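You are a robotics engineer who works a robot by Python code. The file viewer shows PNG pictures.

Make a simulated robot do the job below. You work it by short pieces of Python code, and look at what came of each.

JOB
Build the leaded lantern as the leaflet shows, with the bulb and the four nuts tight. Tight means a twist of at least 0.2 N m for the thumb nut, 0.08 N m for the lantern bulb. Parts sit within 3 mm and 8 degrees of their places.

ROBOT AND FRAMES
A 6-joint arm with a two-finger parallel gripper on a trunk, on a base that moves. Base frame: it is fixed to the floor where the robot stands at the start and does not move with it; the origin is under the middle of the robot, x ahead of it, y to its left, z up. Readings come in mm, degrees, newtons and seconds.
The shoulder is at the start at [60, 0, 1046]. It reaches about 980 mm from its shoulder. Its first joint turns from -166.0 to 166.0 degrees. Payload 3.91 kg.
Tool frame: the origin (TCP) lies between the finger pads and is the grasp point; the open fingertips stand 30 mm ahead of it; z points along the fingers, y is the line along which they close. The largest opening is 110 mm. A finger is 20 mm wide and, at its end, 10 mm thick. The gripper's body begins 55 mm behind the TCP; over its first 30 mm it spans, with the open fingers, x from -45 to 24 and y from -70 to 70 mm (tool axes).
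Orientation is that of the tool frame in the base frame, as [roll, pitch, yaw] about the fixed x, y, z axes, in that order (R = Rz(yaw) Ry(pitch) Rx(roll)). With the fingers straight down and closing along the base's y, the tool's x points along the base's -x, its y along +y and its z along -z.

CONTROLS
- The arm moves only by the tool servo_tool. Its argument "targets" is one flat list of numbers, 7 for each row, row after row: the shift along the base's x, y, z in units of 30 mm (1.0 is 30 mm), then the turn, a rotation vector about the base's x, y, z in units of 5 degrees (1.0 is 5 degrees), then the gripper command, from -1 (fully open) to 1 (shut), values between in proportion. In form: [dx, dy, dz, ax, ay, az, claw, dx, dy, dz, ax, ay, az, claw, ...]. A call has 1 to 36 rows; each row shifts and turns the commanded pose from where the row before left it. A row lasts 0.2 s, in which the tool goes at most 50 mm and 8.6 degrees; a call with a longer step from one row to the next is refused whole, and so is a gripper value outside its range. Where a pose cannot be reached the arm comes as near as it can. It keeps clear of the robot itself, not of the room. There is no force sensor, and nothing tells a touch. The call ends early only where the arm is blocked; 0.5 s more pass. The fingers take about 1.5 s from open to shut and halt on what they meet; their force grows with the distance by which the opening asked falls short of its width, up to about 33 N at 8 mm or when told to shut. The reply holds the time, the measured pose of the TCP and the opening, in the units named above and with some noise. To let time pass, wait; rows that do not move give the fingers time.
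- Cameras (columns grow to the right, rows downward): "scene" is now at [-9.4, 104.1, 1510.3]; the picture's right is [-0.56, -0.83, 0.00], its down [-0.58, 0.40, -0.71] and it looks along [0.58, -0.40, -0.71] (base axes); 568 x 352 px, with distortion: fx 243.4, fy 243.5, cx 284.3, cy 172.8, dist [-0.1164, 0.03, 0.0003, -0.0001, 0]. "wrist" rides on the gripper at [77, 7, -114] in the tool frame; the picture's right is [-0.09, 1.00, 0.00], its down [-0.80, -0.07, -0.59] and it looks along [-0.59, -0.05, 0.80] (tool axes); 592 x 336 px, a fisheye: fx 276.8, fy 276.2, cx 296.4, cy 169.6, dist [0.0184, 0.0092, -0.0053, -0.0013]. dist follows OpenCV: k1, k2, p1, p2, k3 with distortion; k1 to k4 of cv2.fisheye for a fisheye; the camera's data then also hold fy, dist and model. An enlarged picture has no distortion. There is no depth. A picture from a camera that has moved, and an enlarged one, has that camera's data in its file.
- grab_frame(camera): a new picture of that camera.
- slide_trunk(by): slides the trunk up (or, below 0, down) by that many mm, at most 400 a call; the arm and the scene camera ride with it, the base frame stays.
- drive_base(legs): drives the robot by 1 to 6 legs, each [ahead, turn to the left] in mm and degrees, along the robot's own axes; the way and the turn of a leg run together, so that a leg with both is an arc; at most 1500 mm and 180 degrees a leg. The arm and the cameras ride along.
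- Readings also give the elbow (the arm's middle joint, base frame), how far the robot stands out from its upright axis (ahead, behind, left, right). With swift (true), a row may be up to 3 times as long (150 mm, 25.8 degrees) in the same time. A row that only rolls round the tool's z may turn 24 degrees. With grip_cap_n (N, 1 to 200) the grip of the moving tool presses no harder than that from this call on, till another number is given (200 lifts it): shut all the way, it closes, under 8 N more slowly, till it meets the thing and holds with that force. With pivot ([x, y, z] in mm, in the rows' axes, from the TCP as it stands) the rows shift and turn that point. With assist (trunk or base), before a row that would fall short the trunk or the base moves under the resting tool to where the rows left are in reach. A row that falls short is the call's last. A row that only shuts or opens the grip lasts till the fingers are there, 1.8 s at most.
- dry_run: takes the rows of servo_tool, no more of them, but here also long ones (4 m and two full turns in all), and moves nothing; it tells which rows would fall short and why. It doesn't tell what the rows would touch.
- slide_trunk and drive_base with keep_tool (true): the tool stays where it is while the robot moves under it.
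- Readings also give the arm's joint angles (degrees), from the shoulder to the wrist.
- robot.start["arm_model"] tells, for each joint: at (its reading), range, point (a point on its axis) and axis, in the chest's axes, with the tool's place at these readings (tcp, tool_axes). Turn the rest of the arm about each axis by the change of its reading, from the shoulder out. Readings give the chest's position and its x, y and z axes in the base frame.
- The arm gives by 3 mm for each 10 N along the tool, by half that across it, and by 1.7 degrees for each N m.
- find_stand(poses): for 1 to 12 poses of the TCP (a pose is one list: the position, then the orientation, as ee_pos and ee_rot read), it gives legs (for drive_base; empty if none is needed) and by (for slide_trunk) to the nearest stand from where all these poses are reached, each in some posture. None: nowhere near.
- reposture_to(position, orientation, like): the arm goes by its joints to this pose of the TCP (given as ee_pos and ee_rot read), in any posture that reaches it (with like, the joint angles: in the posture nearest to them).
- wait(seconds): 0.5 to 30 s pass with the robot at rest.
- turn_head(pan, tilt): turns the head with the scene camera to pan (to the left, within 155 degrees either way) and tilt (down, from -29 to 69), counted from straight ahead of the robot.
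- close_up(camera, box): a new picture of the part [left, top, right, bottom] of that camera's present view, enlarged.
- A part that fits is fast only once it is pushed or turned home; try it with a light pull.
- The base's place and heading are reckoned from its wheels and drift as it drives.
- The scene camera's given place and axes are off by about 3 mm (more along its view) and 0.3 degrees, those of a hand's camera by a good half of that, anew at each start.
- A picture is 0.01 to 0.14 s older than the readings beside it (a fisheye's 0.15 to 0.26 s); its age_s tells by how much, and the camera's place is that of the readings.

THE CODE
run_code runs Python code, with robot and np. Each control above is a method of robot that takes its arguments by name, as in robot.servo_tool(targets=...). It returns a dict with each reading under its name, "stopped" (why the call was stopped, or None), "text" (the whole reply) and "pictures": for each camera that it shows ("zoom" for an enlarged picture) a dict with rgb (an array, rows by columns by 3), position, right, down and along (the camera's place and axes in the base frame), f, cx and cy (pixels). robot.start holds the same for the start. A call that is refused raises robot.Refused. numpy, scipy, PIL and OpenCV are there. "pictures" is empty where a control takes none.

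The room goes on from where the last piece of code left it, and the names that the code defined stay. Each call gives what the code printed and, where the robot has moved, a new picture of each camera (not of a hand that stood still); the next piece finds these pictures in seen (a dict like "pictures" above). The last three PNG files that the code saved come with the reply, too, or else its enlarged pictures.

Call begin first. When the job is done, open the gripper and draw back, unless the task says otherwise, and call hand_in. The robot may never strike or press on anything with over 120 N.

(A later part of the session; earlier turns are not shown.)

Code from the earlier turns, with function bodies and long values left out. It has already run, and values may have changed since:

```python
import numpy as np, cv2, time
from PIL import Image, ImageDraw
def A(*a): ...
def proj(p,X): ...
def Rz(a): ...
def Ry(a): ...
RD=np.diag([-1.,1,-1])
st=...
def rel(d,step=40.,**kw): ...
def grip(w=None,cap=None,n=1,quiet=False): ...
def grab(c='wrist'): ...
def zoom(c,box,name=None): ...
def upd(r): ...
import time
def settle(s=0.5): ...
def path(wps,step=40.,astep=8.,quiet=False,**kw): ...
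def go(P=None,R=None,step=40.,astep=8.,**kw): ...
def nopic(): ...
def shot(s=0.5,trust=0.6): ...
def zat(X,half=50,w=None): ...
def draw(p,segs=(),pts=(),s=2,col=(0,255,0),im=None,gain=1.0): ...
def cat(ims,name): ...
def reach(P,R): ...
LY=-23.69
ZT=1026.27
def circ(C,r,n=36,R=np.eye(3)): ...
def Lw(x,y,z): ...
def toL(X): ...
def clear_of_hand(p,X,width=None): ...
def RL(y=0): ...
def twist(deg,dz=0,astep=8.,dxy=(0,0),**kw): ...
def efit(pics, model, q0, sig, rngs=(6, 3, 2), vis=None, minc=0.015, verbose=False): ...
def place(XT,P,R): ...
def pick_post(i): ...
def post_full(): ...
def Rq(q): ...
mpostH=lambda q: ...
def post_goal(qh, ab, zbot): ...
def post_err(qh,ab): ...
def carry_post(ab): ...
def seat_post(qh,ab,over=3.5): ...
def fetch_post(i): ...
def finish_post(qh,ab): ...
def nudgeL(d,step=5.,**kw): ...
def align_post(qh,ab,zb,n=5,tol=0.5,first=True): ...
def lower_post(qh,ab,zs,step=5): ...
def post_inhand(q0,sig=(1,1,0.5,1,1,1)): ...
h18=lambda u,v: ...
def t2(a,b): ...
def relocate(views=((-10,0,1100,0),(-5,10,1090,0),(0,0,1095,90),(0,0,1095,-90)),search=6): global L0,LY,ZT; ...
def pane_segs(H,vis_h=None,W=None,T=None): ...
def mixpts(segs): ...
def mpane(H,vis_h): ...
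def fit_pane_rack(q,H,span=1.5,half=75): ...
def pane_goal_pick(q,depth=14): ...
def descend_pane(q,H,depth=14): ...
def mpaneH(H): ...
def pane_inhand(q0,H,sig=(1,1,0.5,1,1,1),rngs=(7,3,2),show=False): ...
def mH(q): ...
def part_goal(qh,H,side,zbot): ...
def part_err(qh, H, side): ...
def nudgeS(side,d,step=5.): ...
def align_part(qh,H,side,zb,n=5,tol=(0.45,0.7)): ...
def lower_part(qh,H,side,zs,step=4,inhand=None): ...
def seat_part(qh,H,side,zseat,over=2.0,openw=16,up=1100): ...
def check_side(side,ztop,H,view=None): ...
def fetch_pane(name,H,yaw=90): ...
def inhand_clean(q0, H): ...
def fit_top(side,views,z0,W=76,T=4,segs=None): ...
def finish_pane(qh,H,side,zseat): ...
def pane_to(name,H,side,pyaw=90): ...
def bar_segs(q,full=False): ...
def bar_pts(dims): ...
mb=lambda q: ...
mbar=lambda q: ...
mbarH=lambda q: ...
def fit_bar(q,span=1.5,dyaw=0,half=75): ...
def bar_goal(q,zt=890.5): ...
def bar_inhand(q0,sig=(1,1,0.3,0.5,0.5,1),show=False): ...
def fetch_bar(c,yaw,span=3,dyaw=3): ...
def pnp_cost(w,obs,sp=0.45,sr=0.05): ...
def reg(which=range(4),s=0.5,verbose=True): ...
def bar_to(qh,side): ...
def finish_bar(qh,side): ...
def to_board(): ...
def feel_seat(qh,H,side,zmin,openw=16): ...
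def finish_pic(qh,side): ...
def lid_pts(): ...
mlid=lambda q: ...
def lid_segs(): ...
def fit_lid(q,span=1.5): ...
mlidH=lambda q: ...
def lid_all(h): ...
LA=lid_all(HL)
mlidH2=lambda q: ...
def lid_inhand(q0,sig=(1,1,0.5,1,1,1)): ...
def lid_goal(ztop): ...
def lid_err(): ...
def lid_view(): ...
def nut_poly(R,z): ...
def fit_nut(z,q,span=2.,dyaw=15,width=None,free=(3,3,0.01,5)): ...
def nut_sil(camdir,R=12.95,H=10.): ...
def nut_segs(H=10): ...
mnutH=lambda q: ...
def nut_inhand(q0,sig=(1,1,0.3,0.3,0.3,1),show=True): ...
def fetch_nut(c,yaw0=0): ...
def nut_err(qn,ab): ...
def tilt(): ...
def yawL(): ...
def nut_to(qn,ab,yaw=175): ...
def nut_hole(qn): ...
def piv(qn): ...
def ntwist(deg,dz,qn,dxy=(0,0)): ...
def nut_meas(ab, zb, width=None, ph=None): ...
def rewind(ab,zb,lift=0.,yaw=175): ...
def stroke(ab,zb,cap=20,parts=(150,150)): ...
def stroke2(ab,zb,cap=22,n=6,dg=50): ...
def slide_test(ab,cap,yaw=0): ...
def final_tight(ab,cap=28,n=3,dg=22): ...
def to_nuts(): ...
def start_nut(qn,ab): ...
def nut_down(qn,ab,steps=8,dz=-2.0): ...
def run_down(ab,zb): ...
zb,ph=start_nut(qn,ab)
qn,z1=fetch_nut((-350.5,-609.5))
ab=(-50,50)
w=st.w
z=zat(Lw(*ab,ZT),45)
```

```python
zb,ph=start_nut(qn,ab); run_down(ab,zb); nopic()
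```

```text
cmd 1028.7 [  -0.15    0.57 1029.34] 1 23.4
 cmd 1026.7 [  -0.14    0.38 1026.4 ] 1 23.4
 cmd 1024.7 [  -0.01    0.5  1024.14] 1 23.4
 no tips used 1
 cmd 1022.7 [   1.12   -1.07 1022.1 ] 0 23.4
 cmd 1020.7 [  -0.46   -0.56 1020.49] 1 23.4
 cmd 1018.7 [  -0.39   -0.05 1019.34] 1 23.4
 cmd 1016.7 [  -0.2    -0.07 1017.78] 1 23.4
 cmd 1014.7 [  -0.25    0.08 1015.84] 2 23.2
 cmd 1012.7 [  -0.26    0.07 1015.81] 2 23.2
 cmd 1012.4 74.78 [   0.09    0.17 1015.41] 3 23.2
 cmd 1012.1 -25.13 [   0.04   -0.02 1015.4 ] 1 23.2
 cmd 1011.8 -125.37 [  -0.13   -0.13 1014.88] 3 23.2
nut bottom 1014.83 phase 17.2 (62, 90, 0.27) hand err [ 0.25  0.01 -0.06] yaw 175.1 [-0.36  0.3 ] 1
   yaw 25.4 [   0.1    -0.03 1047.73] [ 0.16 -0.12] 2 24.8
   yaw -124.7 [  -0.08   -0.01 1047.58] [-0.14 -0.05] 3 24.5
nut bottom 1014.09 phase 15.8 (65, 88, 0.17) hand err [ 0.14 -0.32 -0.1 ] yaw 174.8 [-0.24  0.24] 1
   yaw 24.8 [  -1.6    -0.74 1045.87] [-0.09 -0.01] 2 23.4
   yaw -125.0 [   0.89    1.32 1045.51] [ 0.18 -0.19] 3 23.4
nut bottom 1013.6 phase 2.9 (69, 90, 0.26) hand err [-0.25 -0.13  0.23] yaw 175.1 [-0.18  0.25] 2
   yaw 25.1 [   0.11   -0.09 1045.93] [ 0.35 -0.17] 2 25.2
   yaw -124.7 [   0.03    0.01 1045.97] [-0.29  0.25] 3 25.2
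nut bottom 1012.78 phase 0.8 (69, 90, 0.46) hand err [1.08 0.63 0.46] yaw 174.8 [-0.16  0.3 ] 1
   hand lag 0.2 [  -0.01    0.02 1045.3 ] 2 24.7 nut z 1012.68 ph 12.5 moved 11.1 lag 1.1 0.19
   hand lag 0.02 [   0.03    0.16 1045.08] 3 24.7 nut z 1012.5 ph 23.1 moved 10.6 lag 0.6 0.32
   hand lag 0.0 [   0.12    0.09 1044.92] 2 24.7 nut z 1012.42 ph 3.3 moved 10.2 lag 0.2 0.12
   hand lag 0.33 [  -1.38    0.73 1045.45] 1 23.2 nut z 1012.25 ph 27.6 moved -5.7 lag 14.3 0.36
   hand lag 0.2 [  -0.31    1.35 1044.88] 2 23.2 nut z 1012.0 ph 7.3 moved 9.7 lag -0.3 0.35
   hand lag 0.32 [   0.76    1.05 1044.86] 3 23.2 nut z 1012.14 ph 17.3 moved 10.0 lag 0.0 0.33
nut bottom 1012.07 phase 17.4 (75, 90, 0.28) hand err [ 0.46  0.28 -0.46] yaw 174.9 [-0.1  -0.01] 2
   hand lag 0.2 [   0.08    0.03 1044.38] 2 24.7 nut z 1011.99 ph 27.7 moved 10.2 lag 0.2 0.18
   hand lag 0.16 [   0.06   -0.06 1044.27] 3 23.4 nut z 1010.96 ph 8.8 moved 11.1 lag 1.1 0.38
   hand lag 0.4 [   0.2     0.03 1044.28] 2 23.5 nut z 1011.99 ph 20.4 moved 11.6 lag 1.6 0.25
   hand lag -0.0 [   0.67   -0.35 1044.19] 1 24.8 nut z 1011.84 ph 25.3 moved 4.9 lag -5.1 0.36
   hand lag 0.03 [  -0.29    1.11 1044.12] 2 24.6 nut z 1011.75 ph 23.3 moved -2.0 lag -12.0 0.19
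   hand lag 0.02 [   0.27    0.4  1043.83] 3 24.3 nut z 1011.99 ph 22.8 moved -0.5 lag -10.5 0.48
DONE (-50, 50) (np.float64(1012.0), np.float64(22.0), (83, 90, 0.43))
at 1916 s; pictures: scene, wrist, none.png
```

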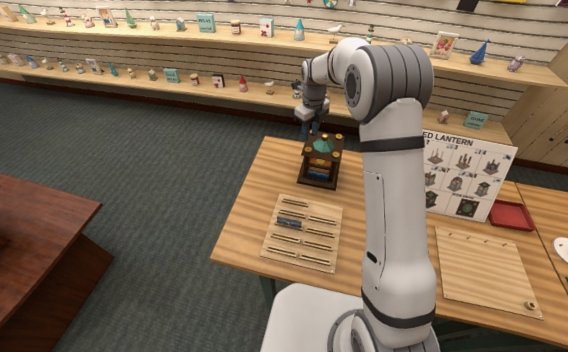

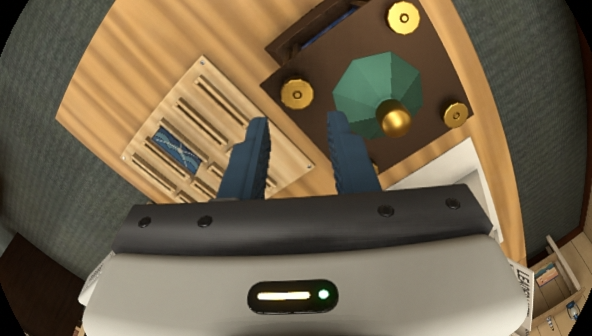

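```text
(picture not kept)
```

```python
def retighten(ab,cap=30,n=8,dg=7,yaw=60):
    grip(33,quiet=True); go(A(st.P[0],st.P[1],1112),quiet=True); go(Lw(ab[0],ab[1],1112),RL(yaw),step=25,quiet=True); w=reg(verbose=False)
    go(Lw(ab[0],ab[1],1062),st.R,step=15,quiet=True); w=reg(verbose=False); tgt=Lw(ab[0],ab[1],1045.3)
    for it in range(4):
        e=w['TP']-tgt
        if np.hypot(*e[:2])<0.6 and abs(e[2])<0.7: break
        go(st.P-(0.85 if it else 1)*e,st.R,step=6,quiet=True); w=reg(verbose=False)
    z_,p0,info,_=nut_meas(ab,1011.9); ph=p0; tot=0; y0=yawL()
    grip(None,cap=cap,n=2,quiet=True); out=[]
    for k in range(n):
        ntwist(-dg,0,A(0,0,0)); w=reg(verbose=False); z_,p,info,_=nut_meas(ab,1011.9); mv=(p-ph+18)%30-18; ph=p; tot+=mv; y1=yawL()
        out.append('%.1f/%.2f/%.1f'%(tot,(y1-y0+dg*(k+1)+180)%360-180,st.r['gripper_width']))
    grip(33,quiet=True); w=reg(verbose=False); z_,p,info,_=nut_meas(ab,1011.9)
    print(ab,'nut turn/hand lag/width',out,'release: nut',round((p-ph+15)%30-15,1),'hand',round(yawL()-y1,2),'z',z_,'ph',p)
    rel([0,0,65],step=15,quiet=True)
retighten((-50,50),n=10,dg=5); retighten((50,-50),n=10,dg=5); nopic()
```

```text
pnp 2 of 3 [-0.45  0.16 -0.66  0.05  0.07  0.13] 15.1
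(-50, 50) nut turn/hand lag/width ['-0.1/0.23/24.2', '0.4/0.04/23.6', '0.3/0.36/23.1', '-1.2/0.80/23.2', '-5.8/0.58/23.2', '-10.4/0.56/23.3', '-11.6/0.68/24.0', '-12.4/0.55/24.2', '-12.8/0.65/24.5', '-13.2/0.65/24.7'] release: nut -0.4 hand -0.58 z 1011.94 ph 8.4
(50, -50) nut turn/hand lag/width ['0.0/0.11/23.1', '-0.6/0.45/23.2', '-2.1/0.47/23.8', '-3.1/0.65/24.0', '-4.0/0.25/24.7', '-4.7/0.46/24.6', '-5.5/0.12/24.9', '-5.1/0.10/24.8', '-4.2/-0.04/24.3', '-5.1/0.10/23.7'] release: nut 0.1 hand -0.02 z 1011.87 ph 10.2
at 1964 s; pictures: scene, wrist, none.png
```

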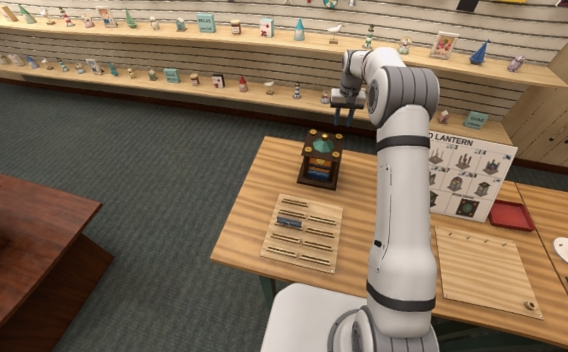

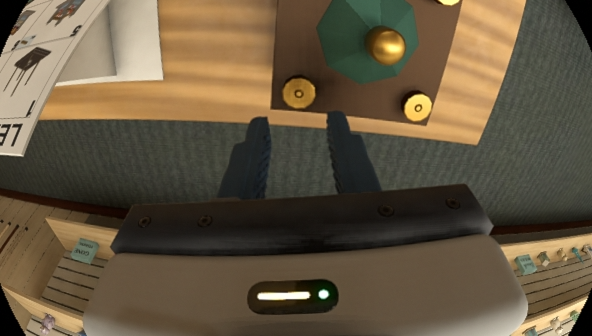

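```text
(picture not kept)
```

```python
retighten((50,50),n=12,dg=5); retighten((-50,-50),n=12,dg=5); nopic()
```

```text
(50, 50) nut turn/hand lag/width ['0.0/-0.09/23.6', '0.2/0.31/23.2', '-2.9/0.33/23.3', '-7.4/0.18/23.3', '-12.1/0.21/23.3', '-16.6/0.18/23.3', '-21.4/0.23/23.4', '-22.7/0.51/23.8', '-22.9/0.34/24.6', '-22.9/0.43/24.5', '-23.1/0.19/24.7', '-22.5/0.20/24.6'] release: nut -0.3 hand -0.48 z 1011.91 ph 19.8
(-50, -50) nut turn/hand lag/width ['0.2/0.12/24.1', '-0.8/0.20/23.4', '-1.7/0.33/23.2', '-7.4/0.38/23.3', '-8.4/1.18/23.3', '-8.2/0.99/24.0', '-8.4/0.64/24.3', '-8.4/0.76/25.0', '-7.4/0.56/25.0', '-7.5/0.31/24.9', '-7.5/0.15/24.1', '-8.1/0.27/23.6'] release: nut 0.4 hand 0.01 z 1011.9 ph 2.4
at 2012 s; pictures: scene, wrist, none.png
```

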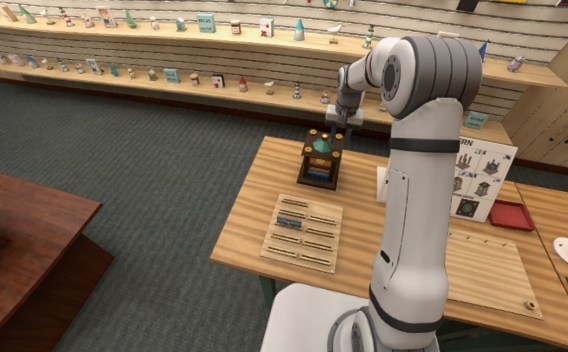

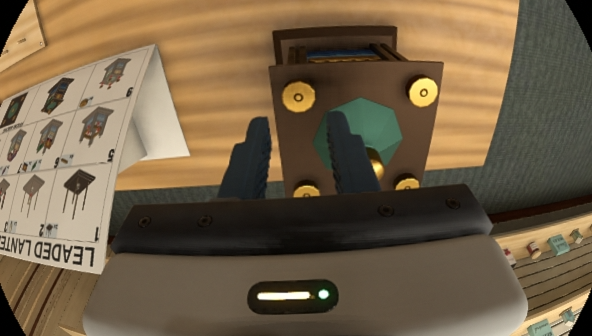

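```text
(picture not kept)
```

```python
retighten((50,50),cap=34,n=14,dg=6); retighten((-50,50),cap=34,n=14,dg=6); nopic()
```

```text
(50, 50) nut turn/hand lag/width ['0.1/0.29/24.5', '0.1/0.17/24.7', '0.1/0.18/24.7', '0.1/-0.02/24.2', '0.2/-0.06/23.4', '0.0/0.88/23.4', '-0.1/0.47/24.1', '-0.2/0.31/24.7', '-0.2/0.11/24.6', '0.0/0.25/24.8', '0.7/-0.13/24.1', '-0.1/-0.31/23.7', '-0.2/0.57/22.9', '0.0/0.79/23.6'] release: nut 0.0 hand -1.0 z 1011.89 ph 19.9
(-50, 50) nut turn/hand lag/width ['-0.4/0.15/24.8', '-0.4/0.10/24.7', '-0.4/0.02/24.6', '-0.4/-0.12/23.5', '-0.6/0.45/23.2', '-3.3/0.36/23.5', '-7.5/0.49/23.7', '-8.3/0.37/24.2', '-8.9/0.07/24.6', '-8.9/0.11/25.0', '-9.6/0.33/24.6', '-9.7/0.08/24.7', '-9.5/-0.11/23.7', '-9.3/-0.03/23.3'] release: nut -0.2 hand -0.01 z 1011.77 ph 28.9
at 2065 s; pictures: scene, wrist, none.png
```

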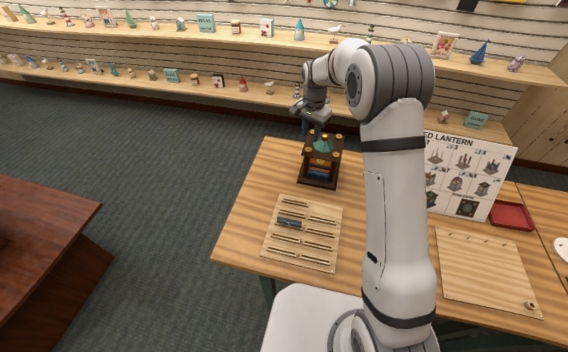

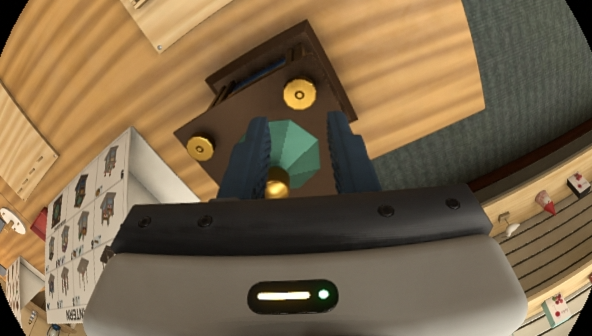

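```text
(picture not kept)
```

```python
retighten((-50,50),cap=34,n=14,dg=6,yaw=45); retighten((50,-50),cap=34,n=14,dg=6); retighten((-50,-50),cap=34,n=12,dg=6); nopic()
```

```text
pnp 2 of 3 [-1.41  0.38 -0.33 -0.04  0.03  0.09] 17.5
 pnp 1 of 2 [-0.05  0.15 -0.07  0.    0.   -0.  ] 0.1
(-50, 50) nut turn/hand lag/width ['0.0/0.53/24.9', '0.2/0.13/24.5', '0.1/-0.08/23.4', '-0.3/0.32/23.2', '-1.2/0.55/23.5', '-1.9/0.75/23.9', '-2.5/0.45/24.9', '-2.7/0.40/25.1', '-3.7/0.18/24.7', '-3.2/0.23/24.2', '-3.0/0.05/23.7', '-3.7/0.54/23.4', '-4.2/0.51/23.6', '-4.3/0.57/24.1'] release: nut -1.2 hand -0.59 z 1011.89 ph 23.2
 pnp 1 of 2 [-1.05 -0.37 -0.39 -0.    0.   -0.  ] 6.9
(50, -50) nut turn/hand lag/width ['-0.4/0.14/23.6', '-0.1/0.31/22.7', '-1.2/0.45/23.6', '-2.4/0.51/23.9', '-3.2/0.55/24.4', '-4.1/0.29/24.5', '-4.4/0.31/24.5', '-3.9/0.26/24.7', '-3.9/-0.09/23.9', '-3.9/0.17/23.4', '-5.3/0.33/23.3', '-6.2/0.60/23.9', '-6.5/0.43/24.7', '-6.5/0.28/24.9'] release: nut 0.2 hand -0.09 z 1011.88 ph 4.4
(-50, -50) nut turn/hand lag/width ['-0.2/0.16/24.6', '-0.1/0.01/24.1', '-0.3/-0.03/23.7', '-0.2/1.00/23.7', '-0.2/0.80/23.8', '-0.2/0.68/24.7', '-0.2/0.71/24.4', '0.4/0.15/24.8', '0.8/0.20/24.5', '0.3/0.06/23.6', '0.0/0.72/23.4', '0.4/1.17/23.7'] release: nut -0.3 hand -1.04 z 1011.82 ph 2.0
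at 2145 s; pictures: scene, wrist, none.png
```

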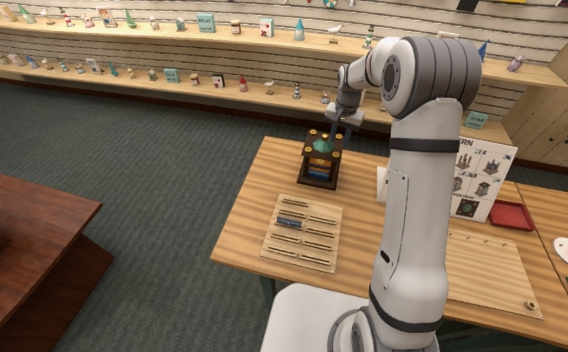

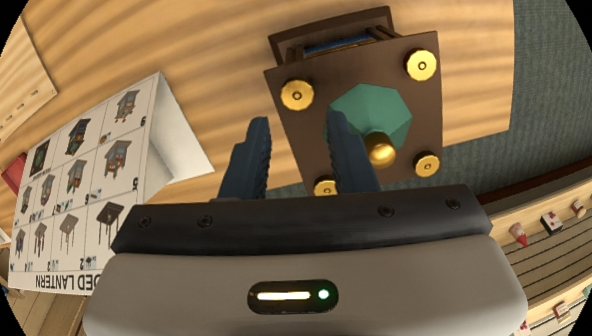

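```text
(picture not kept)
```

```python
retighten((50,-50),cap=34,n=20,dg=13,yaw=150); retighten((-50,50),cap=34,n=20,dg=13,yaw=150); nopic()
```

```text
(50, -50) nut turn/hand lag/width ['2.0/0.28/23.7', '-0.6/0.63/23.5', '-1.3/0.47/25.1', '-1.6/0.09/24.5', '-1.4/0.28/23.2', '-2.6/0.61/24.4', '-3.0/0.45/24.9', '-2.9/0.24/23.9', '-3.1/0.70/23.5', '-5.0/0.55/24.5', '-5.4/0.28/24.8', '-5.4/0.04/23.4', '-5.9/0.65/24.0', '-6.1/0.46/24.9', '-6.7/0.45/24.4', '-6.8/0.67/23.1', '-8.3/0.47/24.4', '-8.3/0.37/24.8', '-10.5/0.32/23.9', '-9.5/0.76/24.0'] release: nut -0.1 hand -0.61 z 1011.92 ph 23.7
 pnp 2 of 3 [-0.7  -0.55 -0.32 -0.08 -0.03  0.14] 17.5
 pnp 1 of 2 [-0.51  0.69 -0.04  0.    0.    0.  ] 3.7
(-50, 50) nut turn/hand lag/width ['-1.0/0.36/24.5', '-1.1/0.30/24.8', '-0.8/0.01/23.8', '-2.4/0.70/23.8', '-2.7/0.42/24.8', '-3.3/0.18/24.7', '-2.9/0.06/23.1', '-3.8/0.62/24.2', '-4.0/0.16/24.8', '-4.0/0.16/24.1', '-4.9/0.70/23.3', '-5.6/0.65/24.3', '-5.8/0.20/24.4', '-5.4/-0.07/23.1', '-5.7/0.62/24.2', '-5.0/0.17/24.8', '-5.7/0.12/24.0', '-6.0/0.94/23.5', '-6.5/0.53/24.8', '-6.0/-0.08/24.7'] release: nut 0.8 hand 0.15 z 1011.57 ph 17.9
at 2228 s; pictures: scene, wrist, none.png
```

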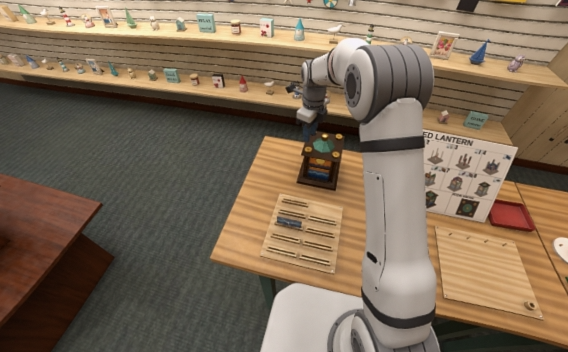

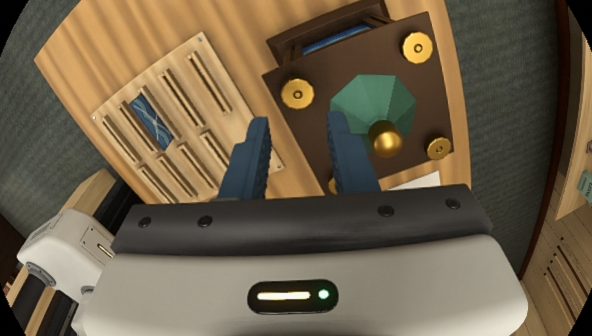

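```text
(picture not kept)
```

```python
def goto_nut(ab,yaw):
    grip(33,quiet=True); go(A(st.P[0],st.P[1],1112),quiet=True); go(Lw(ab[0],ab[1],1112),RL(yaw),step=25,quiet=True); w=reg(verbose=False)
    go(Lw(ab[0],ab[1],1062),st.R,step=15,quiet=True); w=reg(verbose=False); centre(ab)
def centre(ab):
    tgt=Lw(ab[0],ab[1],1045.3); w=st.w
    for it in range(4):
        e=w['TP']-tgt
        if np.hypot(*e[:2])<0.6 and abs(e[2])<0.7: break
        go(st.P-(0.85 if it else 1)*e,st.R,step=6,quiet=True); w=reg(verbose=False)
def slow(ab,n=16,dg=2.):
    z_,ph,info,_=nut_meas(ab,1011.9); tot=0; y0=yawL(); grip(None,cap=200,n=2,quiet=True); out=[]; low=False
    for k in range(n):
        ntwist(-dg,0,A(0,0,0)); w=reg(verbose=False); z_,p,info,_=nut_meas(ab,1011.9); mv=(p-ph+18)%30-18; ph=p; tot+=mv; y1=yawL(); wd=st.r['gripper_width']
        out.append('%.1f/%.2f/%.1f'%(tot,(y1-y0+dg*(k+1)+180)%360-180,wd)); low|=wd<23.5
        if low and wd>24.2: break
    grip(33,quiet=True); w=reg(verbose=False); z_,p,info,_=nut_meas(ab,1011.9); print(ab,out,'release hand',round(yawL()-y1,2),'ph',p,'yaw',round(yawL(),1))
# flats of the grip: width minimum was at yaw 150-13*16=-58 for (50,-50)
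goto_nut((50,-50),30); slow((50,-50))
for k in range(2):
    twist(16,0); reg(verbose=False); centre((50,-50)); slow((50,-50))
rel([0,0,65],step=15,quiet=True); nopic()
```

```text
(50, -50) ['-0.7/0.50/23.2', '-1.3/0.59/23.2', '-1.9/0.46/23.6', '-2.6/0.49/23.5', '-3.9/0.45/24.0', '-4.8/0.46/24.3'] release hand -0.59 ph 18.5 yaw 17.9
 pnp 1 of 2 [ 0.19 -0.27  0.12 -0.   -0.   -0.  ] 0.6
 pnp 1 of 3 [-0.02 -0.62  0.03 -0.    0.   -0.  ] 1.9
 pnp 2 of 3 [ 0.51 -0.29 -0.59 -0.06 -0.09  0.1 ] 15.5
 pnp 2 of 3 [ 0.4  -0.28 -1.07 -0.07 -0.09  0.11] 19.8
 pnp 1 of 2 [ 0.13 -0.66  0.19 -0.   -0.   -0.  ] 2.4
(50, -50) ['-0.2/-0.26/23.7', '0.1/-0.14/23.4', '-0.1/0.01/23.4', '1.2/0.33/23.3', '0.8/0.28/23.4', '-1.5/0.51/23.1', '-2.0/0.34/23.1', '-3.2/0.43/23.5', '-4.1/0.48/23.5', '-4.9/0.46/23.7', '-5.7/0.45/23.9', '-6.5/0.37/24.3'] release hand -0.7 ph 12.2 yaw 9.7
 pnp 2 of 3 [-0.71  0.36 -0.47 -0.03 -0.06  0.09] 11.0
 pnp 2 of 3 [-0.01  0.85 -0.49 -0.05 -0.09  0.12] 17.2
 pnp 1 of 3 [-0.89  0.39  0.17  0.01  0.01  0.02] 5.0
(50, -50) ['0.2/-0.34/23.2', '0.5/0.23/23.3', '0.4/0.49/23.2', '0.0/0.45/23.3', '0.9/0.40/22.9', '-1.5/0.57/23.0', '-2.5/0.41/23.4', '-3.0/0.50/23.8', '-3.8/0.49/24.1', '-4.9/0.43/23.8', '-5.2/0.37/23.9', '-5.9/0.30/24.4'] release hand -0.27 ph 6.2 yaw 2.1
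at 2281 s; pictures: scene, wrist, none.png
```

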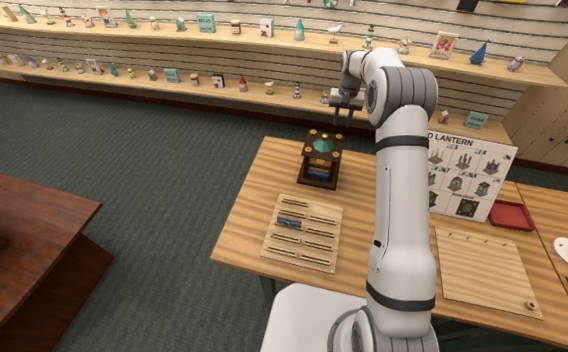

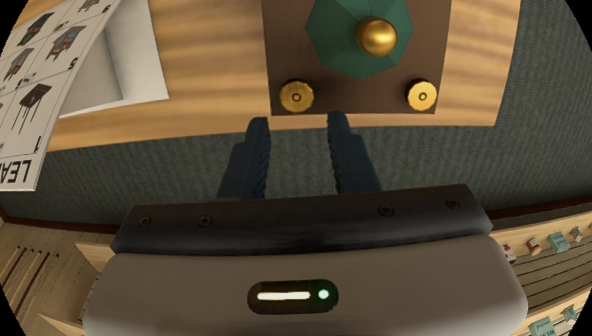

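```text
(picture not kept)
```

```python
def ratchet(ab,n=12,dg=16,back=10,yaw_rel=None):
    z_,ph,info,_=nut_meas(ab,1011.9); tot=0; calm=0
    for k in range(n):
        y0=yawL(); grip(None,cap=200,n=2,quiet=True); w0=st.r['gripper_width']
        o=A(0,0,0); ntwist(-dg,0,o); w=reg(verbose=False); y1=yawL(); w1=st.r['gripper_width']
        grip(30,quiet=True); w=reg(verbose=False); jump=yawL()-y1; z_,p,info,_=nut_meas(ab,1011.9); mv=(p-ph+22)%30-22; ph=p; tot+=mv
        print(k,'yaw %.1f'%y0,'w',w0,w1,'jump %.2f'%jump,'moved %.1f total %.1f'%(mv,tot),'z',z_)
        calm=calm+1 if abs(mv)<1.0 else 0
        if calm>=2: return True
        twist(dg+mv,0); reg(verbose=False); centre(ab)
    return False
import io,contextlib
_reg=reg
def reg(which=range(4),s=0.5,verbose=False):
    with contextlib.redirect_stdout(io.StringIO()): return _reg(which,s,False)
goto_nut((50,-50),19); print(ratchet((50,-50),n=12,dg=14)); nopic()
```

```text
0 yaw 18.8 w 23.8 23.9 jump -0.45 moved -0.7 total -0.7 z 1011.63
1 yaw 18.1 w 23.5 24.1 jump -0.55 moved -0.5 total -1.2 z 1011.66
True
at 2296 s; pictures: scene, wrist, none.png
```

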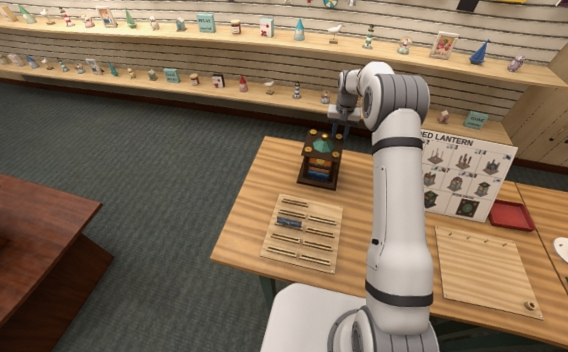

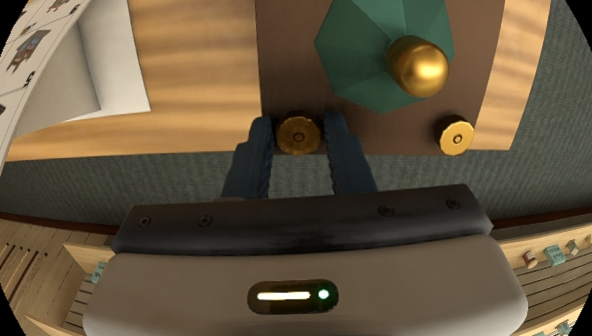

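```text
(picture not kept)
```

```python
def creep(ab,n=3,rate=0.45,secs=36):
    z_,ph,info,_=nut_meas(ab,1011.9); tot=0
    for k in range(n):
        y0=yawL(); grip(None,cap=200,n=2,quiet=True); w0=st.r['gripper_width']; twist(-4,0,astep=2); dg=rate*secs
        twist(-dg,0,astep=rate*0.2+1e-6); w=reg(); y1=yawL(); w1=st.r['gripper_width']
        grip(30,quiet=True); w=reg(); jump=yawL()-y1; z_,p,info,_=nut_meas(ab,1011.9); mv=(p-ph+25)%30-25; ph=p; tot+=mv; turned=(y0-yawL())%360
        print(k,'yaw %.1f turned %.1f'%(y0,turned),'w',w0,w1,'jump %.2f'%jump,'moved %.1f total %.1f'%(mv,tot),'z',z_,'ph',p)
        twist(turned+mv,0); reg(); centre(ab)
        if abs(mv)<1.5: return True
    return False
t0=time.time(); twist(13,0); reg(); centre((50,-50)); print(creep((50,-50),n=4),time.time()-t0); nopic()
```

```text
0 yaw 17.3 turned 20.3 w 23.4 24.6 jump -0.59 moved -2.1 total -2.1 z 1011.74 ph 2.5
1 yaw 15.3 turned 20.3 w 23.7 24.4 jump -0.67 moved 0.0 total -2.1 z 1011.66 ph 2.5
True 182.24370121955872
at 2384 s; pictures: scene, wrist, none.png
```

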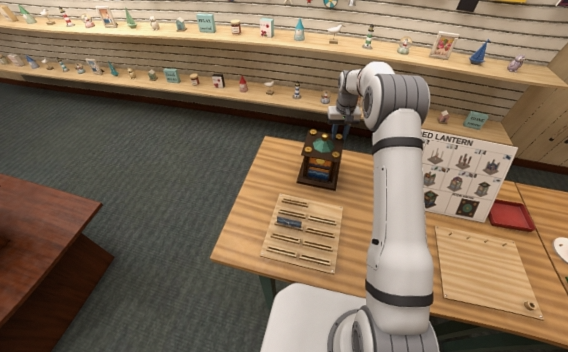

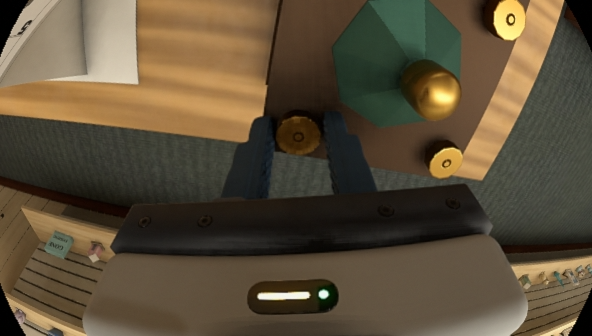

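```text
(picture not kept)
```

```python
rel([0,0,65],step=15,quiet=True); goto_nut((-50,50),58); t0=time.time(); print(creep((-50,50),n=4),time.time()-t0); nopic()
```

```text
0 yaw 58.2 turned 20.3 w 23.4 24.7 jump -0.69 moved -3.0 total -3.0 z 1013.0 ph 14.3
1 yaw 55.1 turned 20.4 w 23.4 24.7 jump -0.51 moved 3.3 total 0.3 z 1013.09 ph 17.6
2 yaw 58.6 turned 20.3 w 23.4 24.4 jump -0.56 moved -2.3 total -2.0 z 1012.94 ph 15.3
3 yaw 56.2 turned 20.1 w 23.3 24.8 jump -0.60 moved 1.5 total -0.5 z 1012.93 ph 16.8
False 375.795547246933
at 2578 s; pictures: scene, wrist, none.png
```

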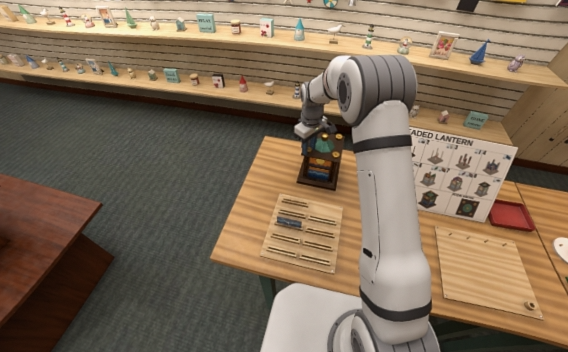

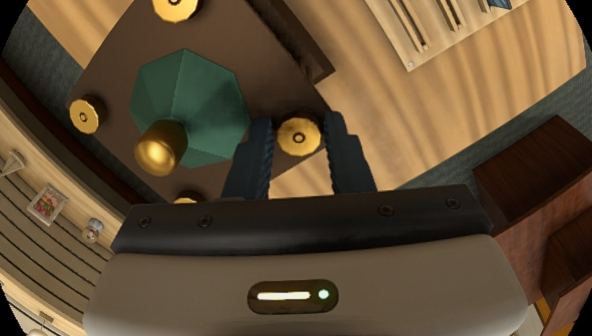

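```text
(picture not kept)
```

```python
grip(33,quiet=True); rel([0,0,70],step=15,quiet=True); grip(110,quiet=True)
for P_,yw in [(Lw(-15,0,1125),0),(Lw(0,0,1125),-90)]:
    go(P_,RL(yw),quiet=True); w=reg(); print('tips',st.nobs)
    for ab in [(-50,-50),(-50,50),(50,-50),(50,50)]:
        C=Lw(*ab,1026); q,info=fit_nut(zat(C,30),np.r_[C,LY+15],span=1.2,width=110); print(ab,toL(q[:3]),round((q[3]-LY)%30,1),info)
    z=zat(Lw(0,0,1012),100); q,info=efit([z],lambda q_:place(tuple(a[96:] for a in LA),q_[:3],Rz(q_[3])),np.r_[Lw(0,0,1012.1),LY],[1,1,1,1],rngs=(3,2),vis=lambda p,X:clear_of_hand(p,X)); print('lid',toL(q[:3]),round(q[3]-LY,2),info)
im1=draw(z,s=1.1,gain=1.3)
R=Rz(LY)@Ry(-22)@RD; P=Lw(-150,0,1120); assert reach(Lw(-60,0,1180),RL(0)); go(Lw(-60,0,1180),RL(0),quiet=True)
assert reach(P,R); go(P,R); w=shot(); z=zat(Lw(-30,0,955),75)
cat([im1,Image.fromarray(np.rot90(np.asarray(draw(z,s=1.1,gain=1.4)),2))],'a.png')
```

```text
tips 1
(-50, -50) [ -50.05  -50.   1026.  ] 1.3 (72, 90, 0.13)
(-50, 50) [ -49.58   49.44 1026.  ] 16.7 (45, 90, 0.59)
(50, -50) [  49.74  -50.53 1026.  ] 2.2 (83, 90, 0.2)
(50, 50) [  50.37   49.23 1026.  ] 19.9 (80, 90, 0.18)
lid [   0.31   -0.2  1011.67] -0.65 (177, 184, 0.14)
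tips 1
(-50, -50) [ -49.85  -49.26 1026.  ] 1.5 (79, 90, 0.18)
(-50, 50) [ -49.     50.46 1026.  ] 18.8 (72, 90, 0.49)
(50, -50) [  49.93  -49.93 1026.  ] 1.8 (83, 90, 0.25)
(50, 50) [  50.5    49.98 1026.  ] 22.9 (54, 90, 0.37)
lid [   0.11    0.37 1011.51] -0.75 (178, 184, 0.18)
 t 2591.0 pos [ 741.4   22.7 1118.4] err [-0.45  1.21 -1.6 ] rerr [-0.17 -0.15  0.1 ] w 110.1 J [-25.7, 16.2, 0.0, 120.7, -23.7, 24.7, 46.1]
at 2591 s; pictures: scene, wrist, a.png
```

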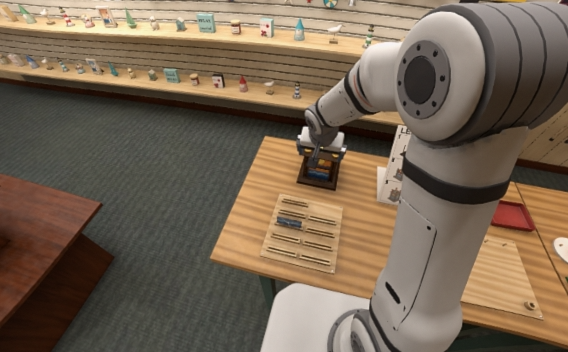

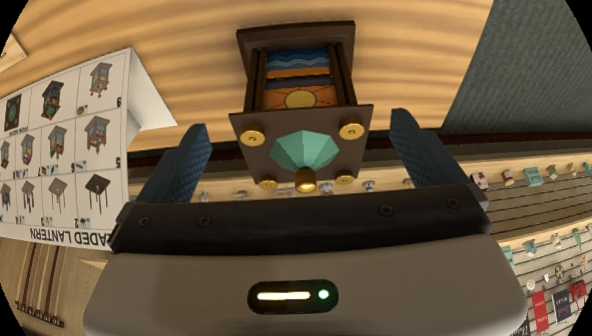

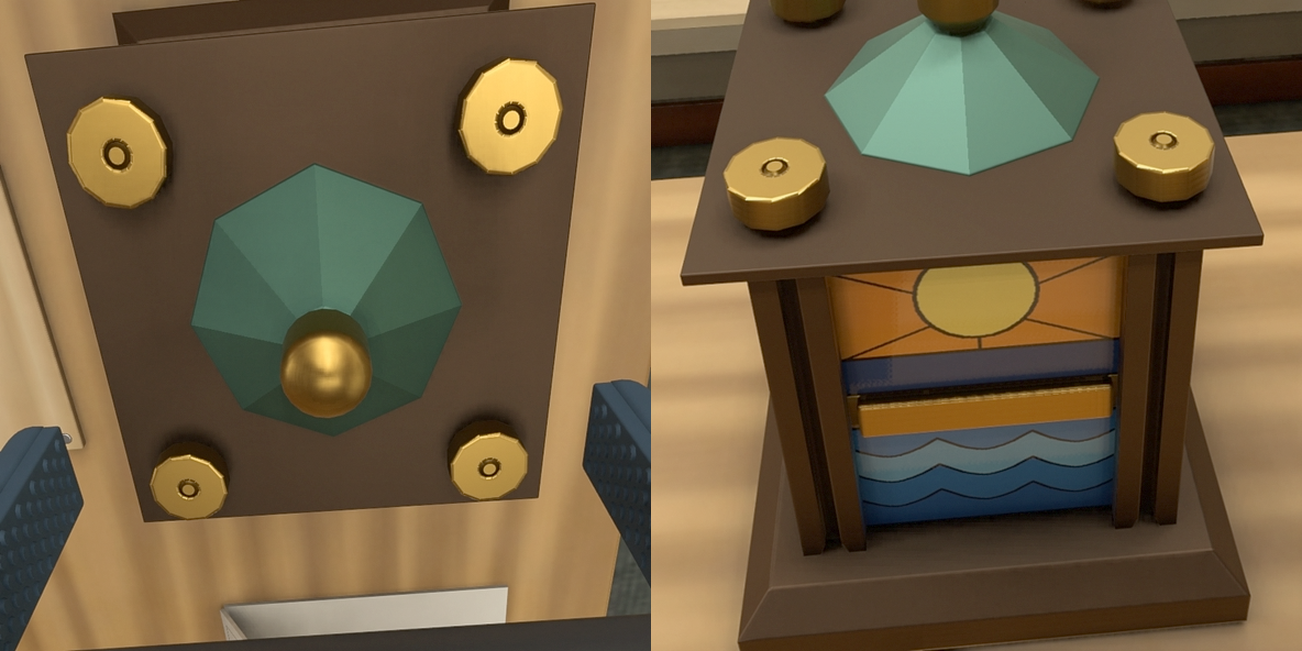

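```python
go(Lw(-100,0,1190),RL(0),quiet=True); ims=[]
for yaw,P_,tl in [(-90,Lw(0,135,1110),-25),(-140,Lw(95,105,1115),-18)]:
    R=Rz(LY+yaw)@Ry(tl)@RD; up=P_+A(0,0,60)
    if not reach(up,R): continue
    go(up,R,quiet=True)
    if reach(P_,R): go(P_,R,quiet=True)
    w=shot(); z=zat(Lw(0,20,950),75); ims.append(Image.fromarray(np.rot90(np.asarray(draw(z,s=1.1,gain=1.5)),2))); go(up,R,quiet=True)
cat(ims,'a.png')
```

```text
would fall short: row 1 (row 1: the arm is stretched; short by 83.0 mm and 42.0 degrees; no clear posture reaches the last pose from here; it does with the base 200.0 mm ahead and 0.0 to the left; wit
at 2598 s; pictures: scene, wrist, a.png
```

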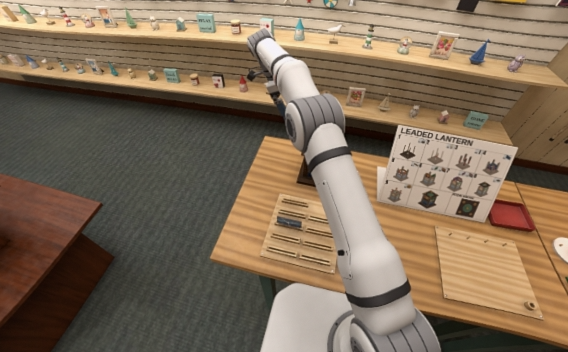

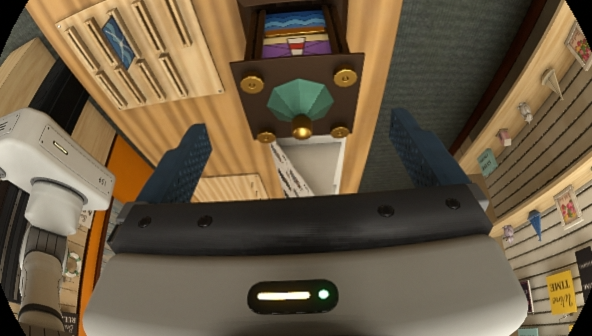

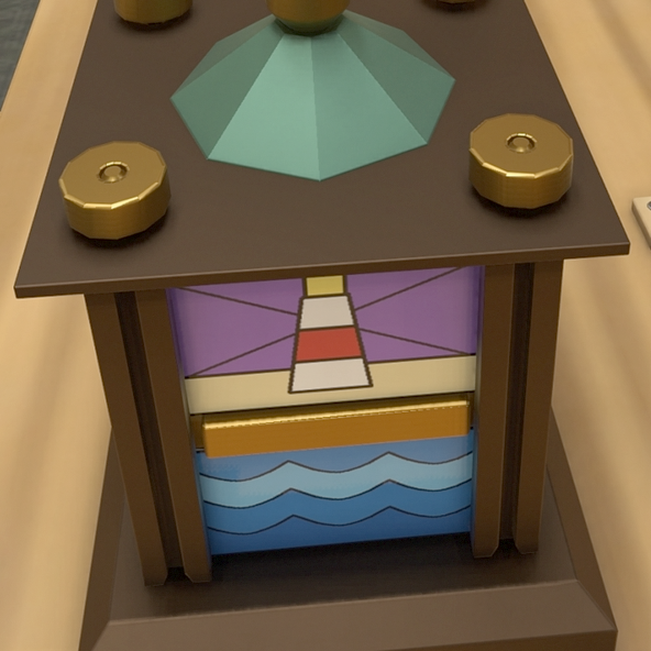

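```python
assert reach(Lw(-120,60,1230),RL(0)); go(Lw(-120,60,1230),RL(0),quiet=True)
assert reach(Lw(-330,-380,1280),RL(-20)); path([(Lw(-220,-150,1280),RL(0)),(Lw(-330,-420,1280),RL(-20))]); settle(2)
r=upd(robot.turn_head(pan=5,tilt=52)); s_=grab('scene'); u,v=proj(s_,Lw(-110,-60,900)); z=zoom('scene',[u-110,v-95,u+110,v+85]); draw(z,s=1.6,gain=1.2).save('a.png')
```

```text
t 2605.3 pos [ 408.8 -291.4 1280.7] err [ 0.77 -0.86  0.7 ] rerr [0.14 0.   0.13] w 110.1 J [39.9, -4.3, 0.0, 115.0, 0.1, 69.4, -19.5]
at 2608 s; pictures: scene, wrist, a.png
```

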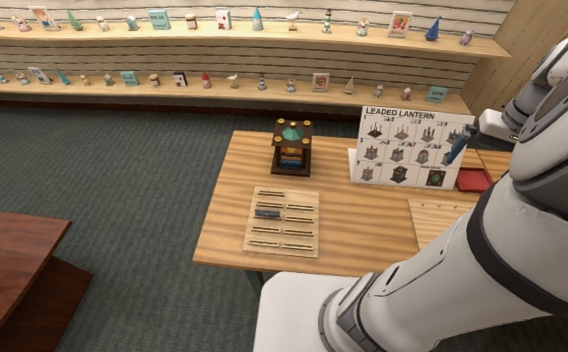

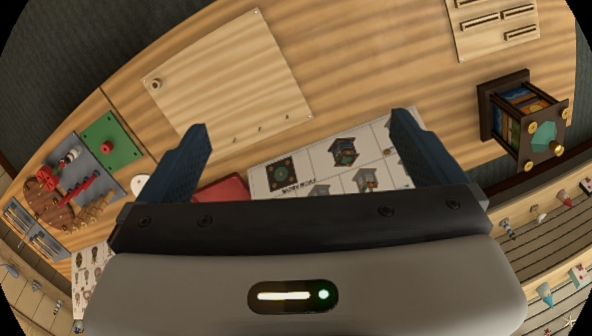

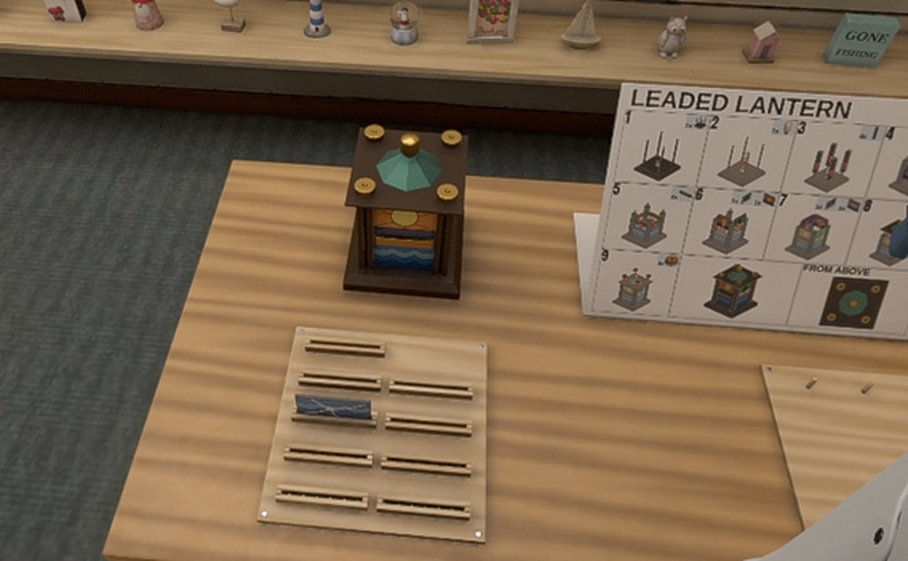

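Request:
hand_in()

```text
Handed in.
```

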